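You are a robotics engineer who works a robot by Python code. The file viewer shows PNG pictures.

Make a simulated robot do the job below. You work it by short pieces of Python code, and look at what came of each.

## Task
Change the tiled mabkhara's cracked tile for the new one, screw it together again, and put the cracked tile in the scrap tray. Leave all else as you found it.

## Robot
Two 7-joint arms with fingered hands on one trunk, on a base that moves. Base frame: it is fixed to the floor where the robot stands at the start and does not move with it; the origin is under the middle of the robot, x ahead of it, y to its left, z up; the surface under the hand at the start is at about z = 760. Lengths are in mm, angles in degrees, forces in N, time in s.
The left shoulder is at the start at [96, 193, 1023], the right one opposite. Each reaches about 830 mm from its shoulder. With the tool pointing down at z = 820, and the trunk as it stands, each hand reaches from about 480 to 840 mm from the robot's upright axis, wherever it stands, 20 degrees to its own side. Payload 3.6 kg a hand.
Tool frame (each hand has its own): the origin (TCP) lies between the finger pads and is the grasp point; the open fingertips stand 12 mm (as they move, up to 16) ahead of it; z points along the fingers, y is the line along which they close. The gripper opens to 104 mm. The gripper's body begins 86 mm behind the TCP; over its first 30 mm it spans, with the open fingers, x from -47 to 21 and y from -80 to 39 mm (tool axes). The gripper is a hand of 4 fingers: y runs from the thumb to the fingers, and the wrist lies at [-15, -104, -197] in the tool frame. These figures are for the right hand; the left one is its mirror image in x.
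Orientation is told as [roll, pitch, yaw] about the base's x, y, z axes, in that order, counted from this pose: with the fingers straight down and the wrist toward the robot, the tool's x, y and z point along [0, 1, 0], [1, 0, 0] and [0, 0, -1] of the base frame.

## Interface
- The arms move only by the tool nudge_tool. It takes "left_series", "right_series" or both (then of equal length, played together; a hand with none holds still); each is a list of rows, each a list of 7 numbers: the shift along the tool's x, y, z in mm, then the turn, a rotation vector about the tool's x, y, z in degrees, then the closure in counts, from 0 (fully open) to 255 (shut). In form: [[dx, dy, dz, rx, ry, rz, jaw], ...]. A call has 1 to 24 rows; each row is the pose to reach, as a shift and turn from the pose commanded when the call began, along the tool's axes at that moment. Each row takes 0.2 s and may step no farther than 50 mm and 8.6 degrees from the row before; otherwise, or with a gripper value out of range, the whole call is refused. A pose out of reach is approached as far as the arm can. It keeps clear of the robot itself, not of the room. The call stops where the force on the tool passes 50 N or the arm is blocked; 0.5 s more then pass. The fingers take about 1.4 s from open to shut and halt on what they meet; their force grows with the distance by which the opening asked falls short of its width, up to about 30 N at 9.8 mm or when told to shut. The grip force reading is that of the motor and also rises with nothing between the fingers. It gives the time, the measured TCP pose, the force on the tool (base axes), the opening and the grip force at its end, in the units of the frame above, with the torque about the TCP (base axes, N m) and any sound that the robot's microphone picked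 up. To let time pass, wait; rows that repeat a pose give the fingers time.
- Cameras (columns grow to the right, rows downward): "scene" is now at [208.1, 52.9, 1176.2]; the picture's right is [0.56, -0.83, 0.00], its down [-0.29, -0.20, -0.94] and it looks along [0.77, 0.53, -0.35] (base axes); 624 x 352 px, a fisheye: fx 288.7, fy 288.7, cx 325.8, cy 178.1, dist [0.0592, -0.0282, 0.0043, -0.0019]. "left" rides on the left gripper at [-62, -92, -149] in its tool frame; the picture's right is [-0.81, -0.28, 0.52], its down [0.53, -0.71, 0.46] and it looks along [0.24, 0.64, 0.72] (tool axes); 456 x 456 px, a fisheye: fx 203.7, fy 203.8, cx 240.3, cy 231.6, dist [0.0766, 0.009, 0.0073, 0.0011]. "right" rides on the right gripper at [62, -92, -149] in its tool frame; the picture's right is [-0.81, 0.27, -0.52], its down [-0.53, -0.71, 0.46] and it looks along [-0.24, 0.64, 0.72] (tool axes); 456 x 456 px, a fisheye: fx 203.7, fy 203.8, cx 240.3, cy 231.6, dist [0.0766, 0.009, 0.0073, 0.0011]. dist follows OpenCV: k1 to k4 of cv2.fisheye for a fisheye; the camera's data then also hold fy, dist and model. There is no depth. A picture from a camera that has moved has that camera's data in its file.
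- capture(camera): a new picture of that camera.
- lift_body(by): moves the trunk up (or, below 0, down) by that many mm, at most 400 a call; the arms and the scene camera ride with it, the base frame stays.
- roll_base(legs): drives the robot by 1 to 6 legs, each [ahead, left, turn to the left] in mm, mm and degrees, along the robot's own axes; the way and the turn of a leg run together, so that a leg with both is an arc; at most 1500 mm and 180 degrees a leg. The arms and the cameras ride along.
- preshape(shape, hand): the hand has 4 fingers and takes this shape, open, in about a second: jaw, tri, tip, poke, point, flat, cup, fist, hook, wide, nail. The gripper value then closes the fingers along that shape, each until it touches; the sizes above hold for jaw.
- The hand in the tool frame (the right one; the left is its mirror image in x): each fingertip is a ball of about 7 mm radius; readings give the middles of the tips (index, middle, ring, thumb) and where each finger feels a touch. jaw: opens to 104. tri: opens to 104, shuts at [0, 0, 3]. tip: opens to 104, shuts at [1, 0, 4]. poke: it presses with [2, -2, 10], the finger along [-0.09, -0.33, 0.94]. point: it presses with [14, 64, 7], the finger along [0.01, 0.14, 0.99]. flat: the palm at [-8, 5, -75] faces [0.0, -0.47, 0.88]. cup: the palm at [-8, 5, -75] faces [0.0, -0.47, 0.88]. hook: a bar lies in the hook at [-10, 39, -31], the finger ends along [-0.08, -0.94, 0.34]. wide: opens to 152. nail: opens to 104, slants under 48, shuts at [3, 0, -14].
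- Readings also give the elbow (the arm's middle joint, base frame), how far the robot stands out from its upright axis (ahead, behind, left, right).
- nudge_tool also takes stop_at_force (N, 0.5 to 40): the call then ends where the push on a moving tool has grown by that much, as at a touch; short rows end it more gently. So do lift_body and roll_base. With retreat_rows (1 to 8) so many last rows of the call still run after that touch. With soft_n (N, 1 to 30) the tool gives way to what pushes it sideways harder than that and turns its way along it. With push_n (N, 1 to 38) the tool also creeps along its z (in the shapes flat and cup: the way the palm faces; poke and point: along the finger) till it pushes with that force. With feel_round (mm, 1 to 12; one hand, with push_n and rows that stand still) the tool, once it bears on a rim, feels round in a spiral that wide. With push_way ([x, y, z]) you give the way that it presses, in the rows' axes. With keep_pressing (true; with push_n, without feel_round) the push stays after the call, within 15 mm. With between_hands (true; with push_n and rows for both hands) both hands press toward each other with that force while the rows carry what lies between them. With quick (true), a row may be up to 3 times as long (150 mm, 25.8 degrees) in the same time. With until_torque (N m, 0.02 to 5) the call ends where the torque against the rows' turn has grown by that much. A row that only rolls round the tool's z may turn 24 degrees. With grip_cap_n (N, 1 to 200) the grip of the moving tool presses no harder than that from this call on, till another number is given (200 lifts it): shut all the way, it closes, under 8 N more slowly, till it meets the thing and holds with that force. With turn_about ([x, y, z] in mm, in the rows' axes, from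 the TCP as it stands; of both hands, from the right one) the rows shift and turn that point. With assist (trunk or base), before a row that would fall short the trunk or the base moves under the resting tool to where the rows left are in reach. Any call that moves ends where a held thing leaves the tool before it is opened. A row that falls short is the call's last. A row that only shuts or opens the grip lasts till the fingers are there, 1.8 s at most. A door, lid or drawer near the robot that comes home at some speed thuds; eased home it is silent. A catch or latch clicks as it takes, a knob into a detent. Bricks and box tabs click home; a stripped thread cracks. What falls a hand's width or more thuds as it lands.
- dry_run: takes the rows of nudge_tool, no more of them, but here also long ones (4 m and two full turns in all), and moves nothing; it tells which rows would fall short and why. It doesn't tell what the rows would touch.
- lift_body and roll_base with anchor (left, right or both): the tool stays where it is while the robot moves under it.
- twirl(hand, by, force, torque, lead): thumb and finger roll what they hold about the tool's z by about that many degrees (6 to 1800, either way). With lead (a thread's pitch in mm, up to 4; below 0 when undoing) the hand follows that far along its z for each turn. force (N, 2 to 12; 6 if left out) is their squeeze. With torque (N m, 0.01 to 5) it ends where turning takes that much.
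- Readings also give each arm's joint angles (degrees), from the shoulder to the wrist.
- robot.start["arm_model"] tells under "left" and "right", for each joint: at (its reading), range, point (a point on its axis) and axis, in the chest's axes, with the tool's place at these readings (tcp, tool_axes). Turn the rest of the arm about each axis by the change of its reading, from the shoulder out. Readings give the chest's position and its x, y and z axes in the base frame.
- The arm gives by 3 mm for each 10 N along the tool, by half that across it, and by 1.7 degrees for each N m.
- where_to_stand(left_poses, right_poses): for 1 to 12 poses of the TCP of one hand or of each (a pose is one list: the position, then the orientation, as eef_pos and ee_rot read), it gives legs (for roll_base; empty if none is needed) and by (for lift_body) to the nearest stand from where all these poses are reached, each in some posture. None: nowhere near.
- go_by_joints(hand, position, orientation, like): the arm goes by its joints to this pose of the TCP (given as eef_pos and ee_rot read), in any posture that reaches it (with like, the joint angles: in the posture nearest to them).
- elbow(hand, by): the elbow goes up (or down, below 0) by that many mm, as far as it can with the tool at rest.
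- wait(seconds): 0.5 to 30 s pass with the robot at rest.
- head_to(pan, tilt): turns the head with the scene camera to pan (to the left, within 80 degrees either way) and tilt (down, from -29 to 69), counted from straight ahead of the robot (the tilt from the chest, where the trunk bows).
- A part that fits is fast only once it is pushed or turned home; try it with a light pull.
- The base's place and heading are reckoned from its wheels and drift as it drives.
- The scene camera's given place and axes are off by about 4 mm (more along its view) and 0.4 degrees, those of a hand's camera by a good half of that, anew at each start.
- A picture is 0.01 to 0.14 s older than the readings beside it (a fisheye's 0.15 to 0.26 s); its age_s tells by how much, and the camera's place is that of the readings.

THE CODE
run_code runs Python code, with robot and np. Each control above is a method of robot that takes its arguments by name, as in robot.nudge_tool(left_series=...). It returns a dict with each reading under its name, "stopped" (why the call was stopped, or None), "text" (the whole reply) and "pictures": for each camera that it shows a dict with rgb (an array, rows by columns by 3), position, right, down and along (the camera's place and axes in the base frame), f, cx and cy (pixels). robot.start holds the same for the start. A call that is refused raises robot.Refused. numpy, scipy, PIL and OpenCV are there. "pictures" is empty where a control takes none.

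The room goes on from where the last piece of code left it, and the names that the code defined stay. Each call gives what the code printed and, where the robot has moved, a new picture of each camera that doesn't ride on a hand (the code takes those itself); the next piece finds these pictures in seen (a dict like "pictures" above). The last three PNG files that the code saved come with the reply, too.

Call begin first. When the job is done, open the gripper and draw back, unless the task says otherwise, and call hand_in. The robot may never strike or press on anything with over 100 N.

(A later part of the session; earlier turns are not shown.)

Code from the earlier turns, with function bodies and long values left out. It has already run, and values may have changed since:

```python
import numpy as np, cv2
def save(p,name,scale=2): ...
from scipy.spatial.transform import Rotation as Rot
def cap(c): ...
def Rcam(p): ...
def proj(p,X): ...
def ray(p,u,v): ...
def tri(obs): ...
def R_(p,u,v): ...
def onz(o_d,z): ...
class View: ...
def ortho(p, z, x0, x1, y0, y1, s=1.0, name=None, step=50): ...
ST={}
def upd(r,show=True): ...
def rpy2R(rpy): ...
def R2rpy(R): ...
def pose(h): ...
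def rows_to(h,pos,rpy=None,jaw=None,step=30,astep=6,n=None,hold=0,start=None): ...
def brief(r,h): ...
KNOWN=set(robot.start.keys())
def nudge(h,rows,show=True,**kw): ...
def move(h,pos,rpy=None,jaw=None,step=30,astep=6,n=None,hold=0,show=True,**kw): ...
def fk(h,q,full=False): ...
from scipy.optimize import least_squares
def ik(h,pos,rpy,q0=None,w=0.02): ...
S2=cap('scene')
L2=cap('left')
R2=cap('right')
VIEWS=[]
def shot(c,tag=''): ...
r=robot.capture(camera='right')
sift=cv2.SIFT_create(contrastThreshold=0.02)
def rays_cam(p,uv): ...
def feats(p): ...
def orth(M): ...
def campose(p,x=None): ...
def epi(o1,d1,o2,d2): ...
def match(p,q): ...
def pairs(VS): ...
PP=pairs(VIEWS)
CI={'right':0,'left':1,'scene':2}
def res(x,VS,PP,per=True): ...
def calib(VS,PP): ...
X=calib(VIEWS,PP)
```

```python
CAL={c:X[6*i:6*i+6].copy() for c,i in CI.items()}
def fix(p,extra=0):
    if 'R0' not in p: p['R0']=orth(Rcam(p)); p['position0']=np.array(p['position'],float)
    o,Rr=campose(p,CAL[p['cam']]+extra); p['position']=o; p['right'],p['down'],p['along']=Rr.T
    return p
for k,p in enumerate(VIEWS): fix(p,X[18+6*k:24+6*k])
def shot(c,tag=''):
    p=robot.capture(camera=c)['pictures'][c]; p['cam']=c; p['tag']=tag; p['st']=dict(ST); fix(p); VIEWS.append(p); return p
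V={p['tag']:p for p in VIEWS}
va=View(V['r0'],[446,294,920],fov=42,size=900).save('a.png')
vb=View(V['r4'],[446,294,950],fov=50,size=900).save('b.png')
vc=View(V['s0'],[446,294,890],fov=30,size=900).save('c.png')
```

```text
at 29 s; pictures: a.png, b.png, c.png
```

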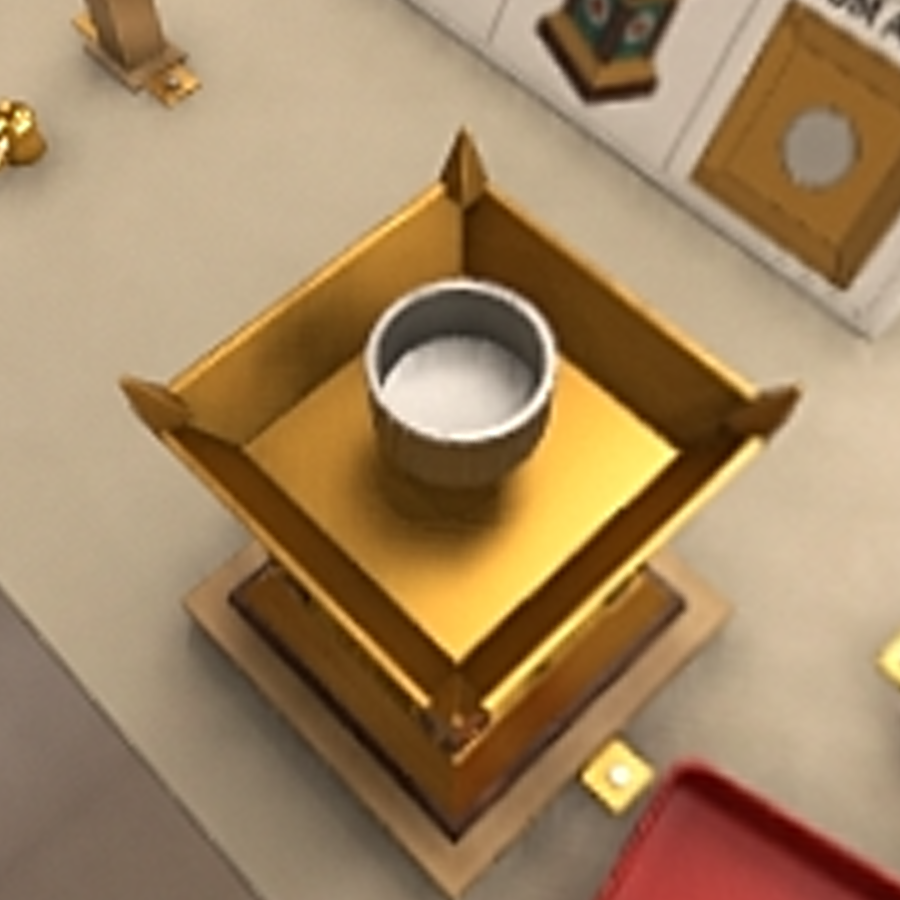

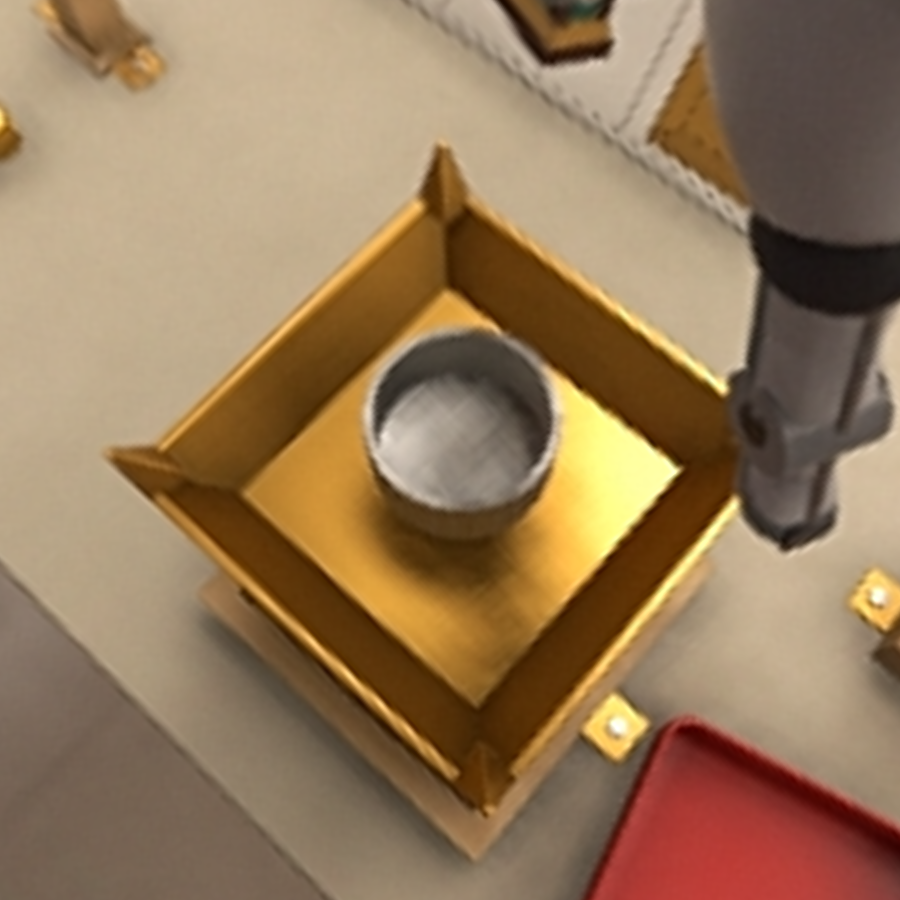

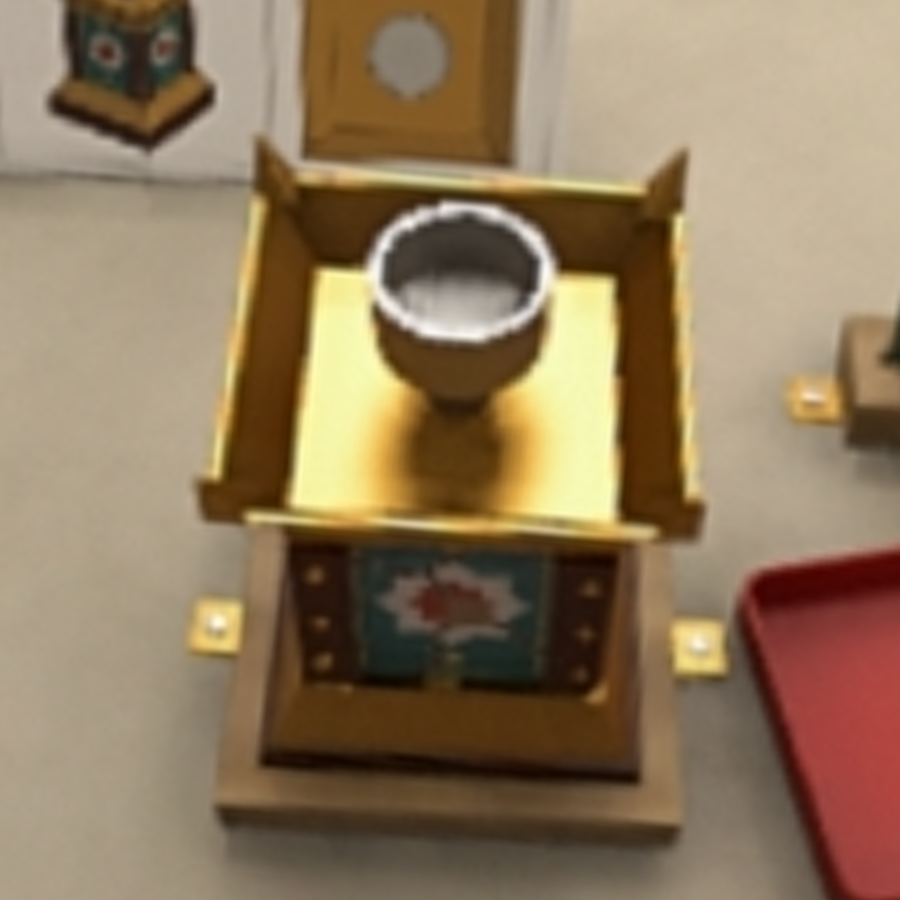

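```python
np.set_printoptions(precision=1,suppress=True)
def T(name,*obs):
    Xp,e=tri([v.ray(*uv) for v,uv in obs]); print(name,Xp,e); return Xp
tFL=T('tipFL',(va,(464,125)),(vb,(442,141)),(vc,(259,135)))
tNL=T('tipNL',(va,(120,379)),(vb,(106,452)),(vc,(197,477)))
tFR=T('tipFR',(va,(803,386)),(vc,(688,146)))
tNR=T('tipNR',(vb,(486,815)),(vc,(702,496)))
T('floorNL',(va,(245,449)),(vb,(244,495)))
T('floorFR',(va,(679,453)),(vb,(682,468)),(vc,(616,275)))
T('floorNR',(va,(456,662)),(vb,(479,706)))
T('floorFL',(vb,(448,290)),(vc,(315,268)))
T('cup',(va,(461,360)),(vb,(462,420)),(vc,(462,271)))
T('boltR',(va,(620,775)),(vb,(617,727)),(vc,(700,645)))
T('boardNL',(va,(185,602)),(vb,(201,594)),(vc,(217,806)))
T('boardNR',(va,(455,897)),(vb,(474,860)),(vc,(683,824)))
T('footNL',(va,(229,600)),(vc,(263,760)))
T('footNR',(va,(455,840)),(vc,(640,773)))
def circle(c,r,n=48): 
    t=np.linspace(0,2*np.pi,n+1); return np.array(c)+r*np.stack([np.cos(t),np.sin(t),0*t],1)
def fitcircle(obs,x0):
    def f(x):
        return [np.linalg.norm(onz(v.ray(*uv),x[2])[:2]-x[:2])-x[3] for v,uvs in obs for uv in uvs]
    s=least_squares(f,x0); print('circle',s.x,np.round(s.fun,1)); return s.x
cc=fitcircle([(va,[(364,360),(558,360),(461,278),(461,443)]),(vb,[(363,420),(562,420),(462,326),(462,513)]),(vc,[(367,271),(557,271),(462,201),(462,342)])],[446,294,979,25])
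```

```text
tipFL [513.2 366.6 964.6] [0.5, 0.5, 1.0]
tipNL [372.2 356.6 964. ] [0.8, 0.6, 0.2]
tipFR [522.5 224.7 966.1] [0.1, 0.1]
tipNR [381.8 215.3 966. ] [0.1, 0.1]
floorNL [395.2 338.2 917.9] [0.2, 0.2]
floorFR [501.6 243.8 923.9] [0.7, 0.7, 0.3]
floorNR [402.6 237.7 916.8] [0.9, 0.9]
floorFL [495.9 346.5 919.4] [0.8, 0.8]
cup [447.1 290.3 977.7] [0.1, 0.1, 0.2]
boltR [455.8 194.8 763.5] [0.0, 0.4, 0.4]
boardNL [359.1 369.9 775. ] [0.4, 0.6, 0.7]
boardNR [370.5 200.6 780. ] [0.2, 1.0, 1.0]
footNL [373.  353.5 787.5] [0.2, 0.2]
footNR [383.4 216.2 789.6] [0.7, 0.7]
circle [447.7 290.7 977.9  27.7] [ 0.  -0.3 -0.   0.2 -0.9 -1.  -0.3 -0.7  0.4  0.9  1.   0.9]
at 29 s; pictures: none, as the robot has not moved
```

```python
C=np.array([447.5,290.8]); YAW=3.9
move('right',[460,80,1060],[0,0,40],step=35)
move('right',[470,80,920],[0,0,45],step=35)
r=upd(robot.preshape(shape='tri',hand='left'),False); print(r['left_fingertips'],r['left_gripper_width'])
move('left',[C[0],C[1],1080],[0,0,-40],step=35,hold=1)
print(ST['left_joint angles'],ST['left_elbow'],ST['right_joint angles'])
for y in (-130,-100,-70,-40,0,30,60):
    print(y,ik('left',np.array([*C,968.]),[0,0,y]))
rows=rows_to('left',[*C,968],[0,0,-40],n=1)
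rows+= [[rows[0][0],rows[0][1],rows[0][2],0,0,a,0] for a in (30,60,80,40,0,-30,-60,-80)]
print(robot.dry_run(left_series=rows)['text'])
p=shot('right'); View(p,[*C,960],fov=70,size=900).save('a.png')
p=shot('left'); save(p,'b.png')
```

```text
right t 30.1 pos [461.5, 80.3, 1059.8] rot [0.1, 0.1, 40.2] F [0.5, 0.3, 0.0] M [-0.02, -0.01, 0.04] w 103.8 ff 0.2 stopped None
   extra {"right joints allow a turn about the tool's z of": [350.0, 0.0]}
right t 31.9 pos [469.0, 78.2, 929.3] rot [-0.3, -0.5, 44.7] F [-0.4, -0.6, -0.6] M [-0.02, 0.0, 0.02] w 103.9 ff 0.0 stopped None
   extra {'right hand out of reach, approached as far as the arm can': 'row 5 (row 5: joint 7 at its end (1 is at the shoulder); short by 6.0 mm and 1.0 degrees)', "right joints allow a turn about the tool's z of": [0.0, 0.0]}
[[-7.7, 58.1, 2.8], [9.3, 58.4, 3.8], [24.6, -7.1, -51.0], [0.1, -60.4, 2.0]] 102.0
left t 35.7 pos [447.6, 289.8, 1079.6] rot [0.0, -0.2, -39.6] F [0.4, 0.1, -0.6] M [0.01, -0.01, 0.02] w 102.0 ff 0.0 stopped None
   extra {"left joints allow a turn about the tool's z of": [60.0, -30.0]}
[-36.9, 143.3, 62.5, 112.0, 86.0, -42.4, 39.7] [239.9, 610.8, 1345.2] [133.8, 49.4, -137.9, 104.1, -88.3, 19.3, -173.3]
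-130 (array([-66., 147.,  78.,  84., 130., -67., -90.]), 32.7, array([ 281.,  593., 1223.]))
-100 (array([-66., 147.,  77.,  85., 125., -56., -62.]), 0.2, array([ 281.,  593., 1223.]))
-70 (array([-54., 143.,  62., 101., 108., -32., -18.]), 0.0, array([ 266.,  612., 1269.]))
-40 (array([-53., 143.,  61., 112.,  63., -39.,  51.]), 0.0, array([ 265.,  613., 1275.]))
0 (array([-66., 147.,  77., 117.,  47., -76.,  92.]), 6.6, array([ 281.,  593., 1223.]))
30 (array([-66., 147.,  79., 117.,  51., -86., 117.]), 39.3, array([ 281.,  593., 1224.]))
60 (array([-66., 147.,  81., 114.,  62., -92., 139.]), 69.2, array([ 281.,  593., 1225.]))
left hand would fall short: row 4, 5, 8, 9 (row 4: joint 1, 2 at its end (1 is at the shoulder); short by 1.0 mm and 18.0 degrees; another posture of the arm reaches the last pose; with assist the robot looks for a place from which the rows are in reach)
left fingertips at the last pose, as now bent (base frame): [[498.0, 323.0, 964.0], [488.0, 337.0, 963.0], [427.0, 306.0, 1023.0], [403.0, 253.0, 965.0]]
at 36 s; pictures: scene, a.png, b.png
```

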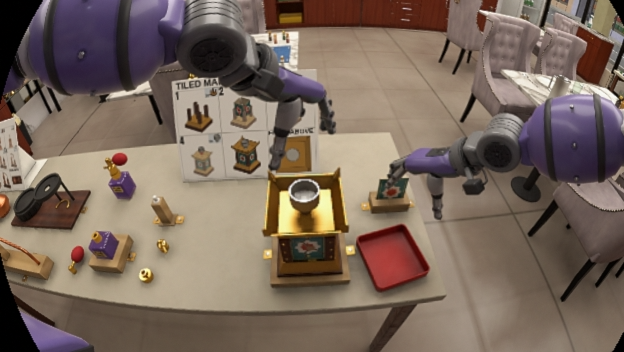

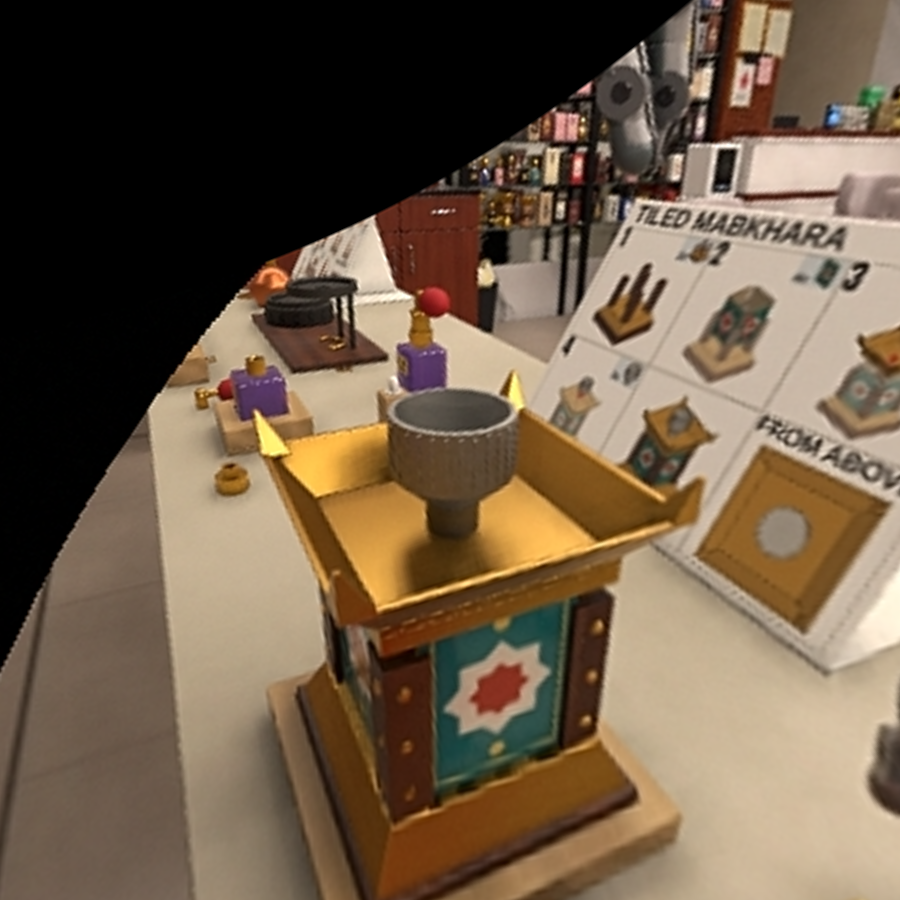

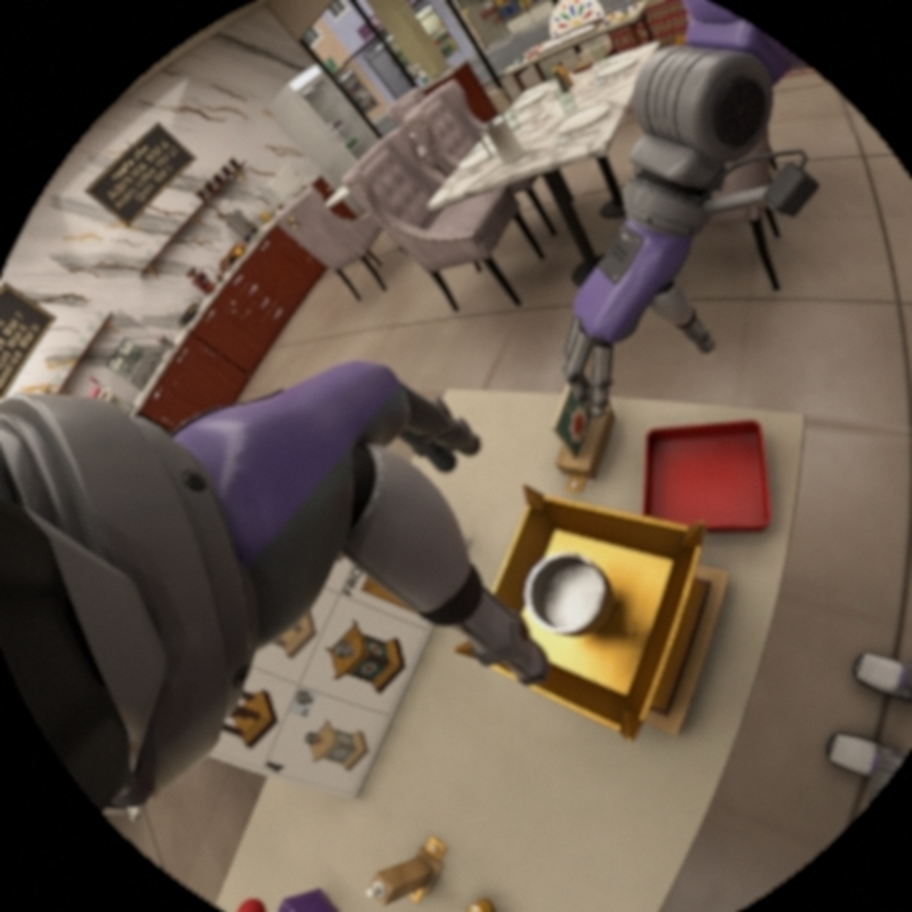

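```python
for y in (-130,-110,-90,-70,-40,-20,0,30,50):
    print(y,ik('left',np.array([*C,968.]),[0,0,y],q0=[95,40,-80,105,60,-50,40+y]))
print(ik('left',np.array([430,500,1150.]),[0,0,-30],q0=[95,40,-80,105,60,-50,40]))
for y in (-30,0,20,45,70,90):
    print('R',y,ik('right',np.array([470,80,930.]),[0,0,y],q0=[80,40,-60,105,-110,60,-100]),ik('right',np.array([470,80,930.]),[0,0,y],q0=[80,40,-60,105,60,-60,60]))
```

```text
-130 (array([103.,  23., -83.,  68., 117., -87., -87.]), 0.0, array([ 299.,  541., 1174.]))
-110 (array([ 97.,  29., -75.,  79., 108., -77., -65.]), 0.0, array([ 281.,  576., 1153.]))
-90 (array([ 93.,  35., -71.,  90.,  97., -68., -42.]), 0.0, array([ 262.,  603., 1139.]))
-70 (array([ 91.,  39., -71., 101.,  83., -61., -14.]), 0.0, array([ 249.,  621., 1136.]))
-40 (array([ 93.,  40., -77., 112.,  57., -64.,  33.]), 0.0, array([ 247.,  627., 1144.]))
-20 (array([100.,  38., -86., 116.,  47., -72.,  62.]), 0.0, array([ 262.,  615., 1165.]))
0 (array([109.,  32., -97., 115.,  46., -81.,  89.]), 0.0, array([ 284.,  587., 1201.]))
30 (array([ 121.,   19., -110.,  108.,   60.,  -90.,  122.]), 0.0, array([ 307.,  523., 1255.]))
50 (array([ 125.,   11., -115.,  100.,   73.,  -94.,  138.]), 0.0, array([ 312.,  482., 1276.]))
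(array([115.,  70., -69., 112.,  91., -75.,  14.]), 0.0, array([ 135.,  730., 1240.]))
R -30 (array([ 113.,   43., -109.,  113., -134.,   83.,  -71.]), 0.0, array([ 255., -130., 1216.])) (array([105.,  44., -99., 113.,  43., -87., 104.]), 0.0, array([ 249., -136., 1187.]))
R 0 (array([ 102.,   54.,  -96.,  115., -138.,   66., -106.]), 0.0, array([ 211., -173., 1183.])) (array([ 90.,  54., -80., 115.,  40., -71.,  67.]), 0.0, array([ 201., -173., 1147.]))
R 20 (array([ 104.,   58.,  -97.,  112., -128.,   50., -132.]), 0.0, array([ 196., -187., 1190.])) (array([ 82.,  56., -70., 112.,  50., -60.,  39.]), 0.0, array([ 181., -183., 1132.]))
R 45 (array([ 132.,   50., -135.,  104.,  -90.,   21., -172.]), 1.8, array([ 217., -166., 1276.])) (array([ 79.,  56., -63., 104.,  73., -55.,  -2.]), 0.0, array([ 179., -183., 1126.]))
R 70 (array([ 139.,   45., -147.,  109., -104.,   11., -172.]), 47.7, array([ 228., -147., 1304.])) (array([ 80.,  51., -61.,  92.,  93., -63., -40.]), 0.0, array([ 197., -166., 1121.]))
R 90 (array([ 137.,   45., -147.,  111., -120.,    8., -172.]), 82.8, array([ 231., -146., 1298.])) (array([ 86.,  47., -66.,  81., 104., -73., -64.]), 0.0, array([ 223., -147., 1130.]))
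at 36 s; pictures: none, as the robot has not moved
```

```python
move('left',[440,480,1180],[0,0,-30],step=35)
move('right',[470,60,1100],[0,0,25],step=35)
move('right',[430,-20,1170],[0,0,20],step=35)
q,e,_=ik('left',np.array([440,480,1180.]),[0,0,-30],q0=[110,60,-70,110,90,-75,20]); print(q,e)
r=upd(robot.go_by_joints(hand='left',position=[440,480,1180],orientation=[0,0,-30],like=list(map(float,q))),False); brief(r,'left'); print(r['left_joint angles'])
q,e,_=ik('right',np.array([430,-20,1170.]),[0,0,20],q0=[110,60,-70,110,90,-75,20]); print(q,e)
r=upd(robot.go_by_joints(hand='right',position=[430,-20,1170],orientation=[0,0,20],like=list(map(float,q))),False); brief(r,'right'); print(r['right_joint angles'])
```

```text
left t 37.6 pos [444.0, 481.0, 1179.4] rot [0.1, -0.2, -30.2] F [0.7, 0.6, -0.5] M [0.0, -0.02, 0.02] w 102.0 ff 0.1 stopped None
   extra {"left joints allow a turn about the tool's z of": [110.0, -110.0]}
right t 39.1 pos [472.4, 59.2, 1099.9] rot [0.4, 0.0, 25.0] F [-0.6, 0.1, -0.7] M [0.0, -0.03, 0.01] w 103.9 ff 0.0 stopped None
   extra {"right joints allow a turn about the tool's z of": [340.0, -10.0]}
right t 40.3 pos [428.5, -16.8, 1168.7] rot [-0.4, 0.1, 19.8] F [-0.3, 0.1, -0.5] M [-0.04, 0.01, -0.02] w 103.9 ff 0.1 stopped None
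   extra {"right joints allow a turn about the tool's z of": [170.0, -10.0]}
[122.  64. -70. 109.  93. -79.  16.] 0.0
left t 45.1 pos [439.3, 480.8, 1180.2] rot [0.0, -0.2, -29.8] F [0.4, 0.0, -1.0] M [-0.04, -0.01, -0.01] w 102.0 ff 0.1 stopped None
[117.4, 64.1, -65.9, 108.8, 91.1, -80.1, 16.2]
[119.  72. -69. 112.  89. -79.  22.] 0.0
right t 50.0 pos [430.6, -20.3, 1169.1] rot [0.0, -0.2, 20.2] F [0.8, 0.2, -0.8] M [-0.01, -0.01, 0.0] w 103.9 ff 0.1 stopped None
[123.2, 72.6, -71.1, 112.2, 89.9, -79.6, 21.4]
at 50 s; pictures: scene
```

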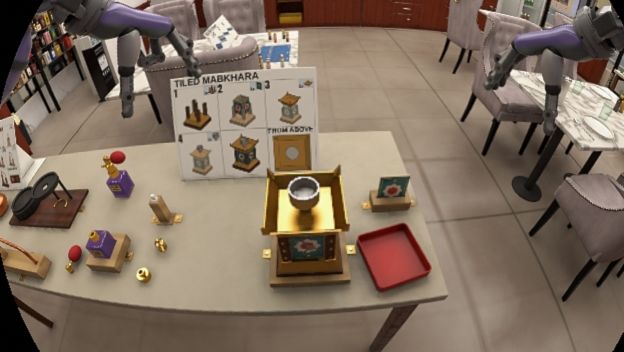

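```python
def goto(h,pos,rpy=None,tol=0.7,atol=0.4,tries=2,**kw):
    r=move(h,pos,rpy,hold=1,show=False,**kw)
    for i in range(tries):
        if r['stopped']: break
        p,Rr=pose(h); ea=0 if rpy is None else np.linalg.norm(Rot.from_matrix(Rr.T@(rpy2R(rpy) if np.ndim(rpy)==1 else rpy)).as_rotvec(degrees=True))
        if np.linalg.norm(p-pos)<tol and ea<atol: break
        r=move(h,pos,rpy,hold=1,show=False,**kw)
    brief(r,h); return r
KNOWN|={"left joints allow a turn about the tool's z of","right joints allow a turn about the tool's z of"}
goto('right',[490,80,1000],[0,0,60],tries=0)
goto('right',[490,90,910],[0,0,60],tries=0)
goto('left',[*C,1100],[0,0,-70],tries=0)
goto('left',[*C,1010],[0,0,-90])
print(ST['left_joint angles'],ST['right_joint angles'])
robot.wait(seconds=0.5)
def tips(h):
    p,Rr=pose(h); return p+np.array(ST[h+'_fingertips'])@Rr.T
p=shot('right'); View(p,[*C,975],fov=50,size=900).save('a.png',pts=tips('left'),lines=[circle([*C,978],27.5)])
p=shot('left'); View(p,[*C,975],fov=60,size=900).save('b.png',pts=tips('left'),lines=[circle([*C,978],27.5)])
```

```text
right t 52.1 pos [490.6, 78.5, 1000.5] rot [0.3, 0.0, 59.8] F [0.6, 0.3, -0.2] M [-0.03, -0.04, 0.0] w 103.9 ff 0.0 stopped None
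right t 53.4 pos [488.6, 93.1, 910.9] rot [-0.4, 0.3, 59.7] F [-0.9, -0.7, 0.9] M [-0.03, 0.01, 0.0] w 103.9 ff 0.2 stopped None
left t 55.4 pos [445.1, 291.3, 1097.2] rot [-0.1, -0.1, -70.4] F [0.2, 0.8, 0.5] M [-0.01, 0.03, 0.01] w 102.0 ff 0.1 stopped None
left t 57.7 pos [446.6, 290.1, 1010.8] rot [-0.2, -0.3, -90.4] F [0.8, 0.1, -0.7] M [0.02, -0.05, 0.03] w 102.0 ff 0.0 stopped None
[101.6, 35.8, -72.6, 92.3, 102.7, -70.3, -38.6] [95.1, 52.8, -81.8, 93.4, 92.8, -49.3, -25.2]
at 58 s; pictures: scene, a.png, b.png
```

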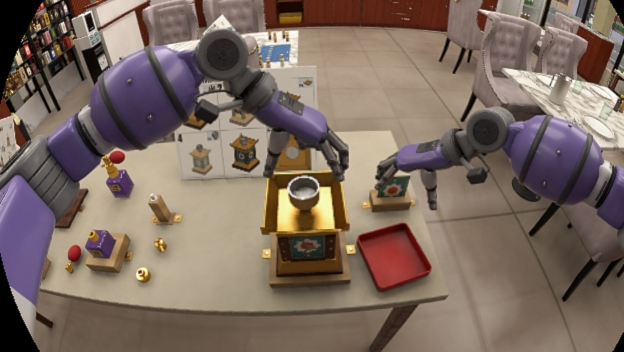

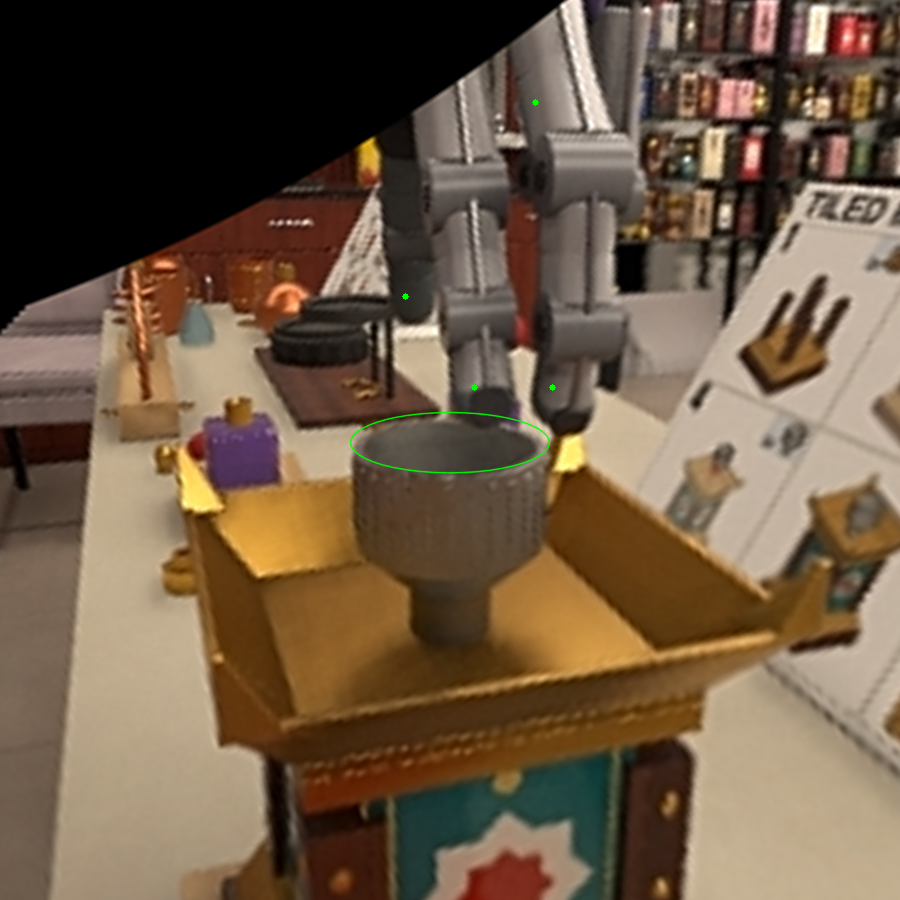

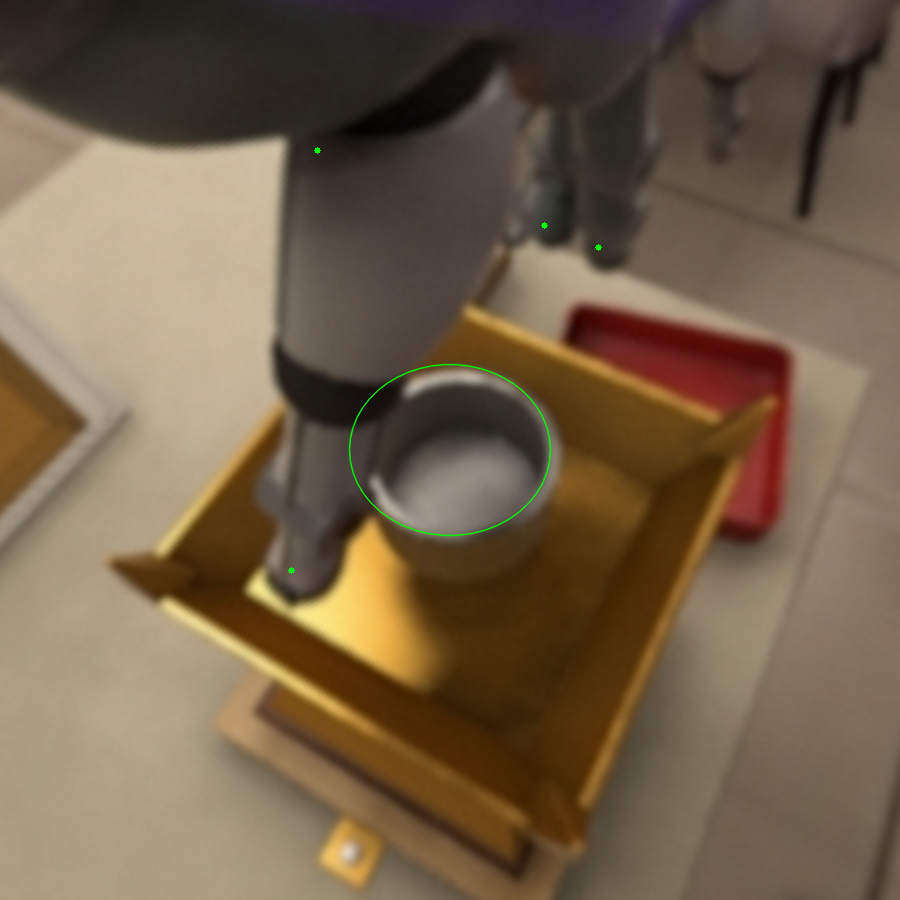

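```python
REF=[V[t] for t in ('r0','r1','r2','r3','r4','r5','s0')]
# landmark map from the reference views
def build_map(REF):
    from collections import defaultdict
    par={}
    def find(a):
        while par.setdefault(a,a)!=a: a=par[a]
        return a
    for i,j,ij in pairs(REF):
        Ri,Rj=Rcam(REF[i]),Rcam(REF[j])
        e=epi(REF[i]['position'],REF[i]['rc'][ij[:,0]]@Ri.T,REF[j]['position'],REF[j]['rc'][ij[:,1]]@Rj.T)
        for a,b in ij[np.abs(e)<0.003]: par[find((i,a))]=find((j,b))
    G=defaultdict(list)
    for a in list(par): G[find(a)].append(a)
    P=[];D=[];I=[]
    for g in G.values():
        if len(set(i for i,_ in g))<3: continue
        obs=[(REF[i]['position'],Rcam(REF[i])@REF[i]['rc'][a]) for i,a in g]
        try: Xp,e=tri(obs)
        except: continue
        d=[np.linalg.norm(Xp-o) for o,_ in obs]
        if max(np.array(e)/d)>0.003 or min((Xp-o)@dd for o,dd in obs)<100: continue
        P.append(Xp)
        for i,a in g: D.append(REF[i]['de'][a]); I.append(len(P)-1)
    return np.array(P),np.array(D),np.array(I)
MP,MD,MI=build_map(REF); print(len(MP),(np.linalg.norm(MP-[*C,900],axis=1)<700).sum())
def locate(p,apply=False,show=True):
    feats(p); Rr=Rcam(p); o=p['position']
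    dirs=MP-o; dist=np.linalg.norm(dirs,axis=1); dc=(dirs/dist[:,None])@Rr
    ms=cv2.BFMatcher().knnMatch(p['de'],MD,k=3); pr=set()
    for mm in ms:
        for m in mm:
            if m.distance<300 and dc[MI[m.trainIdx]]@p['rc'][m.queryIdx]>np.cos(0.035): pr.add((m.queryIdx,MI[m.trainIdx])); break
    pr=np.array(list(pr)); rc=p['rc'][pr[:,0]]; W=MP[pr[:,1]]
    def f(x):
        d=W-(o+x[:3]); d/=np.linalg.norm(d,axis=1)[:,None]
        return (((rc@Rr.T)@Rot.from_rotvec(np.radians(x[3:])).as_matrix().T-d)*204).ravel()
    s=least_squares(f,np.zeros(6),loss='soft_l1',f_scale=0.5); s=least_squares(f,s.x,loss='cauchy',f_scale=0.3)
    e=np.linalg.norm(f(s.x).reshape(-1,3),axis=1); inl=e<0.8; near=(inl&(dist[pr[:,1]]<900)).sum()
    dR=Rot.from_rotvec(np.radians(s.x[3:])).as_matrix()
    out=None
    if p['cam']!='scene':
        t=np.array(p['st'][p['cam']+'_eef_pos']); out=o+s.x[:3]+dR@(t-o)-t
    if show: print(p['cam'],'n',len(pr),'inl',inl.sum(),'near',near,'med',round(np.median(e),2),'dpos',s.x[:3],'drot',np.round(s.x[3:],2).tolist(),'true-read TCP',out)
    if apply:
        p['position']=o+s.x[:3]; p['right'],p['down'],p['along']=(dR@Rr).T
    return out
upd(robot.wait(seconds=1),False); brief(ST,'left'); brief(ST,'right')
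for c in ('right','left','scene'):
    p=shot(c); locate(p)
for p in VIEWS[8:12]: locate(p)
```

```text
1163 500
left t 59.2 pos [446.6, 290.2, 1010.6] rot [-0.2, -0.3, -90.4] F [-0.7, -0.2, 0.6] M [0.0, -0.02, 0.0] w 102.0 ff 0.1 stopped None
   extra {'cut short': 'leg 1', 'right hand out of reach, approached as far as the arm can': 'row 5 (row 5: joint 7 at its end (1 is at the shoulder); short by 6.0 mm and 1.0 degrees)', 'left_mean force': [-0.19, -0.08, -0.22], 'right_mean force': [0.2, -0.08, -0.11]}
right t 59.2 pos [488.6, 93.2, 910.9] rot [-0.4, 0.3, 59.7] F [0.4, -0.1, -0.3] M [0.01, -0.01, -0.02] w 103.9 ff 0.1 stopped None
   extra {'cut short': 'leg 1', 'right hand out of reach, approached as far as the arm can': 'row 5 (row 5: joint 7 at its end (1 is at the shoulder); short by 6.0 mm and 1.0 degrees)', 'left_mean force': [-0.19, -0.08, -0.22], 'right_mean force': [0.2, -0.08, -0.11]}
right n 466 inl 328 near 169 med 0.47 dpos [1.4 2.1 1.5] drot [0.0, 0.01, -0.04] true-read TCP [1.4 2.  1.5]
left n 45 inl 36 near 34 med 0.39 dpos [ 5.3 -3.5  5.6] drot [0.62, 0.55, 0.42] true-read TCP [ 4.6 -1.5  4. ]
scene n 222 inl 171 near 86 med 0.28 dpos [ 0.2 -0.5 -0.1] drot [-0.02, -0.01, -0.07] true-read TCP None
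right n 531 inl 395 near 195 med 0.4 dpos [ 0.4 -0.1 -1.2] drot [0.05, 0.0, 0.12] true-read TCP [ 0.3  0.3 -1.2]
left n 61 inl 46 near 39 med 0.49 dpos [ 1.6 -2.4 -0.2] drot [0.32, 0.16, 0.2] true-read TCP [ 1.2 -1.1 -0.5]
right n 451 inl 329 near 172 med 0.47 dpos [1.5 2.2 1.5] drot [-0.0, 0.02, -0.04] true-read TCP [1.4 2.2 1.4]
left n 51 inl 40 near 38 med 0.46 dpos [3.9 1.2 3.1] drot [0.05, 0.18, 0.17] true-read TCP [3.7 1.5 2.9]
at 59 s; pictures: scene
```

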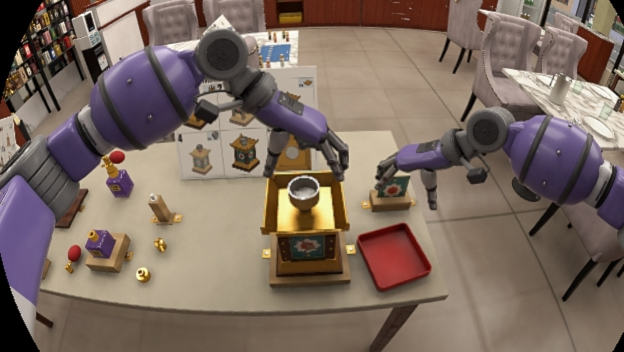

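```python
def upd(r,show=True):
    ST.update({k:v for k,v in r.items() if k in KNOWN and k!='pictures'})
    if show: print(r['text'])
    return r
ST={k:v for k,v in ST.items() if k in KNOWN}
goto('left',[444,290.5,1000],[0,0,-90],jaw=70,tries=1)
r=move('left',[444,290.5,963],[0,0,-90],step=6,stop_at_force=5)
upd(robot.wait(seconds=0.5),False); print(ST['left_fingertips'])
p=shot('right'); locate(p,True); View(p,[*C,965],fov=45,size=900).save('a.png',lines=[circle([*C,978],27.5)])
p=shot('left'); pl=p; View(p,[*C,975],fov=60,size=900).save('b.png',pts=tips('left'),lines=[circle(pose('left')[0]+[0,0,12],27.5)])
```

```text
left t 60.6 pos [443.9, 288.5, 999.0] rot [-0.2, -0.3, -89.9] F [-0.8, -0.4, 0.3] M [-0.01, -0.01, -0.03] w 77.3 ff 0.1 stopped None
left t 62.5 pos [445.0, 291.8, 963.7] rot [-0.1, 0.0, -90.1] F [0.3, 0.1, 0.5] M [0.0, -0.02, 0.01] w 77.0 ff 0.0 stopped None
[[-9.0, 44.8, 4.7], [8.1, 44.8, 4.0], [25.1, -6.9, -54.3], [-0.1, -44.7, 4.1]]
right n 454 inl 326 near 167 med 0.47 dpos [1.3 2.  1.4] drot [0.01, -0.0, -0.03] true-read TCP [1.4 2.  1.4]
at 63 s; pictures: scene, a.png, b.png
```

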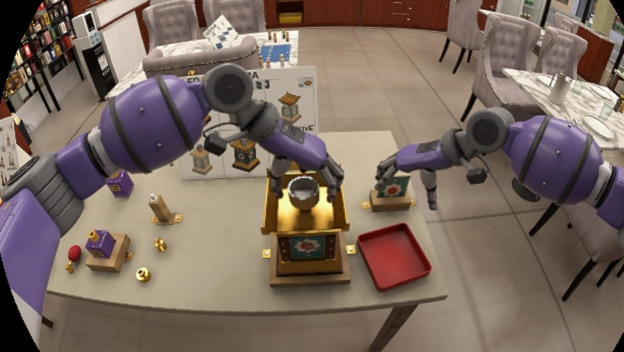

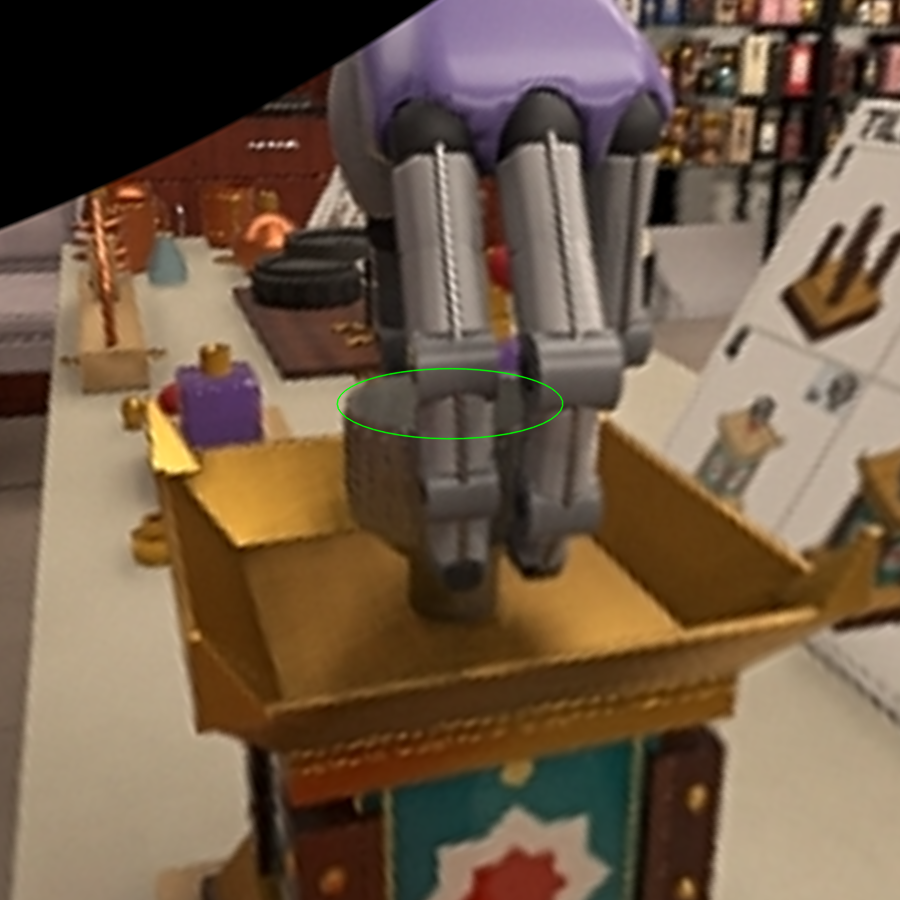

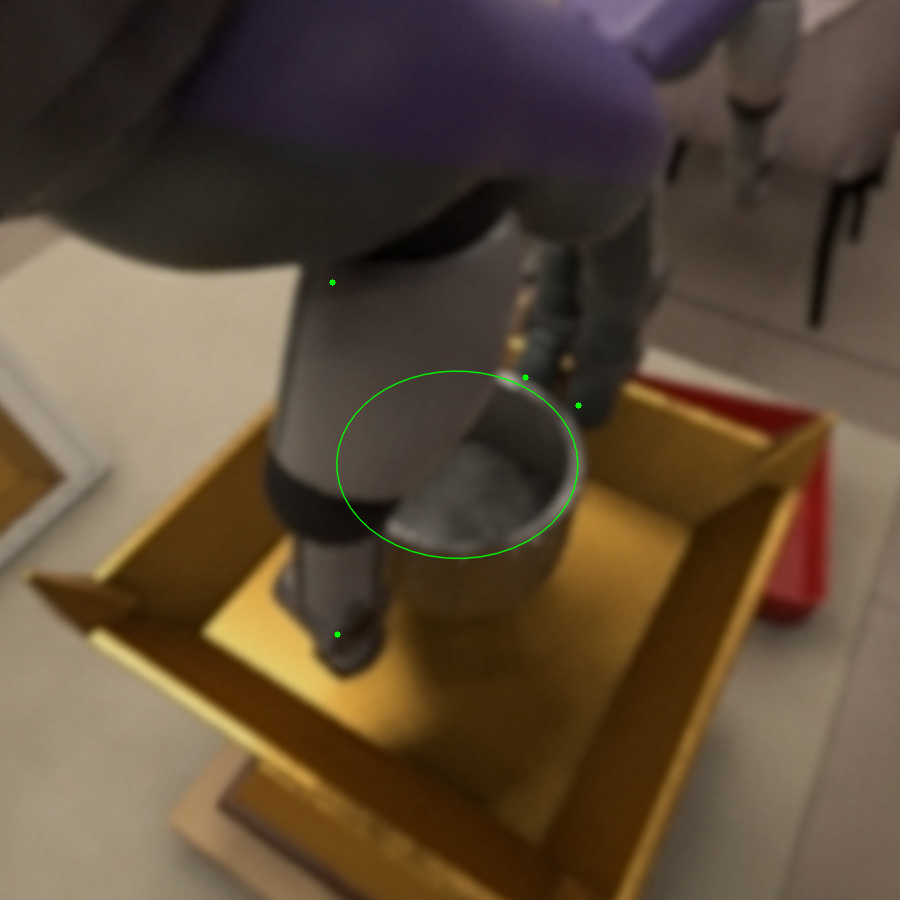

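```python
move('left',[443.8,291,963.5],[0,0,-90],hold=1)
r=nudge('left',[[0,0,0,0,0,0,160]]*3,grip_cap_n=18)
r=upd(robot.wait(seconds=0.5))
p=shot('right'); View(p,[*C,965],fov=45,size=900).save('a.png')
```

```text
left t 63.6 pos [443.3, 290.2, 963.5] rot [0.5, 0.1, -90.3] F [1.0, -0.9, -0.2] M [-0.01, -0.01, -0.01] w 77.0 ff 0.0 stopped None
left t 65.4 pos [443.5, 290.0, 963.2] rot [0.5, 0.1, -90.3] F [-0.3, -0.6, 0.4] M [0.04, 0.02, -0.04] w 44.0 ff 17.2 stopped None
   extra {'left_mean force': [0.22, -0.24, 0.06], 'left_touch': [[-6.4, 23.1, 4.2], [7.9, 25.6, 3.3], None, [0.7, -27.2, 3.7]], 'right_mean force': [-0.14, 0.03, -0.02]}
clock: 65.9
left_eef_pos: [443.4, 290.1, 963.3]
left_ee_rot: [0.5, 0.0, -90.3]
left_wrist_force: [0.5, -1.8, -0.3]
left_mean force: [0.48, -0.5, 0.3]
left_moment: [0.02, -0.01, -0.05]
left_gripper_width: 44.0
left_finger_force: 16.4
left_shape: tri
left_fingertips: [[-9.4, 27.4, 4.3], [9.0, 28.9, 3.6], [25.8, -5.4, -65.1], [-0.6, -33.2, 3.2]]
left_touch: [[-6.2, 23.1, 3.7], [7.7, 25.2, 4.5], -, [-0.1, -28.4, 3.5]]
left_joint angles: [97.2, 36.6, -75.3, 93.2, 99.5, -65.5, -40.4]
left_elbow: [262.7, 612.3, 1143.6]
right_eef_pos: [488.7, 93.1, 910.9]
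right_ee_rot: [-0.4, 0.3, 59.7]
right_wrist_force: [0.4, -0.7, -0.3]
right_mean force: [0.19, 0.14, 0.28]
right_moment: [-0.02, 0.0, -0.01]
right_gripper_width: 103.9
right_finger_force: 0.1
right_shape: jaw
right_fingertips: [[6.1, 58.5, 3.0], [-11.3, 59.1, 4.4], [-27.2, 60.2, 0.7], [0.5, -59.1, 1.4]]
right_joint angles: [95.0, 52.7, -81.8, 93.3, 92.8, -49.2, -25.3]
right_elbow: [210.5, -169.5, 1148.3]
trunk travel left (down, up): [-444.0, 93.0]
robot x, y, heading: [-47.5, 254.3, 0.1]
stands out: [605.0, 260.0, 428.0, 493.0]
chest position: [-9.0, 253.1, 1219.8]
chest axes: [[0.9129, 0.0054, -0.4083], [-0.0059, 1.0, 0.0001], [0.4083, 0.0023, 0.9129]]
head pan, tilt: [-0.1, 45.0]
at 66 s; pictures: scene, a.png
```

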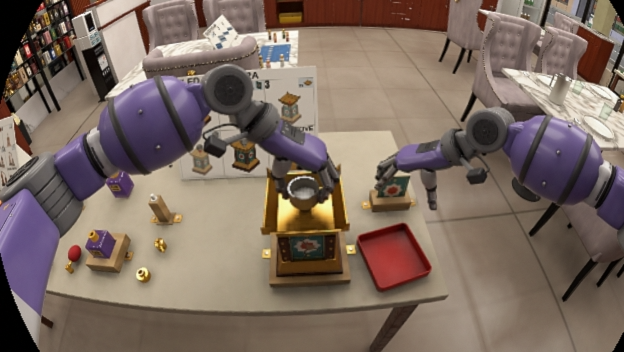

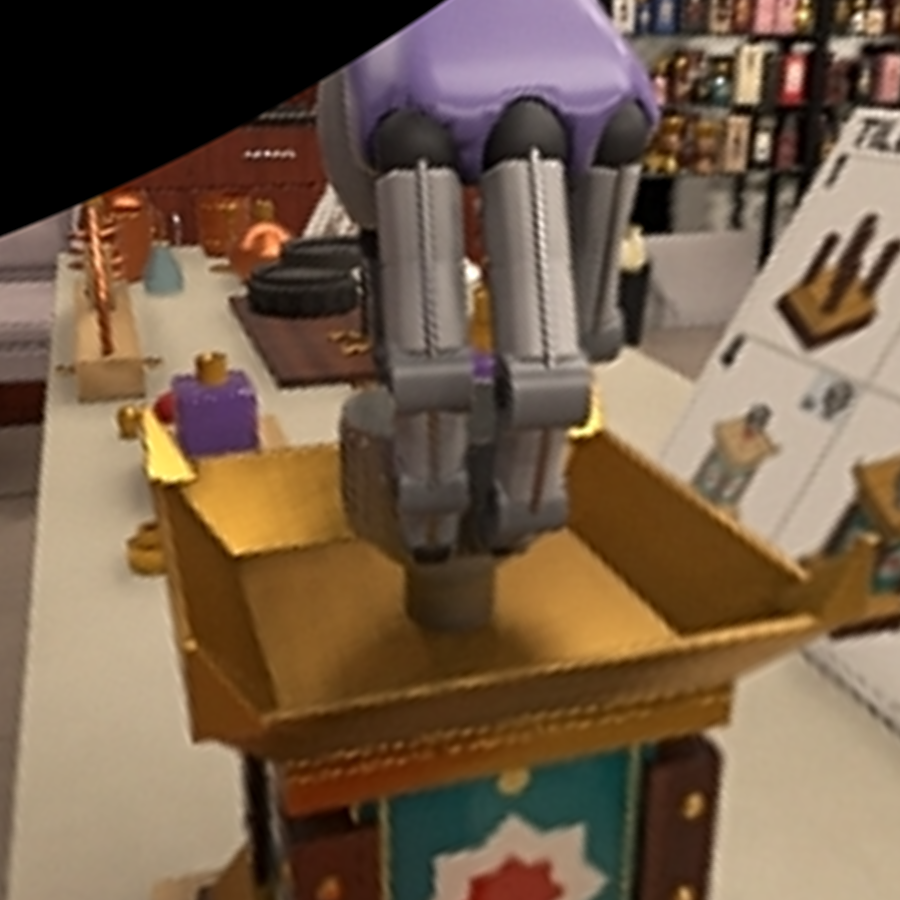

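```python
KNOWN|={'left_mean force','right_mean force','left_touch','right_touch'}
def brief(r,h):
    print(h,'t',r['clock'],'pos',r[h+'_eef_pos'],'rot',r[h+'_ee_rot'],'F',r.get(h+'_mean force',r[h+'_wrist_force']),'M',r[h+'_moment'],'w',r[h+'_gripper_width'],'ff',r[h+'_finger_force'],'stopped',r['stopped'])
    if r.get(h+'_touch'): print('   tips',r[h+'_fingertips'],'touch',[t is not None for t in r[h+'_touch']])
    ex={k:v for k,v in r.items() if k not in KNOWN}
    if ex: print('   extra',ex)
def upd(r,show=True):
    for k in ('left_mean force','right_mean force','left_touch','right_touch'): ST.pop(k,None)
    ST.update({k:v for k,v in r.items() if k in KNOWN and k!='pictures'})
    if show: print(r['text'])
    return r
pb=shot('right')
r=nudge('left',[[0,0,0,0,0,-3*i,160] for i in range(1,6)]+[[0,0,0,0,0,-15,160]]*2,turn_about=[1,-1.5,0],until_torque=0.9)
r=nudge('left',[[0,0,0,0,0,-3*i,160] for i in range(1,6)]+[[0,0,0,0,0,-15,160]]*2,turn_about=[1,-1.5,0],until_torque=0.9) if not r['stopped'] else r
p=shot('right'); View(p,[*C,925],fov=60,size=900).save('a.png')
```

```text
left t 67.5 pos [444.0, 289.9, 965.0] rot [0.3, 0.1, -75.1] F [0.63, -0.36, 0.14] M [-0.03, -0.01, -0.05] w 43.6 ff 14.7 stopped None
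   tips [[-9.4, 27.4, 4.3], [9.0, 28.9, 3.6], [26.4, -5.6, -66.1], [-0.6, -33.2, 3.2]] touch [True, True, False, True]
left t 69.0 pos [444.3, 290.7, 963.6] rot [0.4, 0.1, -60.2] F [1.18, -0.5, 0.32] M [-0.02, -0.01, -0.04] w 43.7 ff 15.1 stopped None
   tips [[-9.4, 27.4, 4.3], [9.0, 28.9, 3.6], [26.4, -5.6, -66.1], [-0.8, -32.6, 2.7]] touch [True, True, False, True]
at 69 s; pictures: scene, a.png
```

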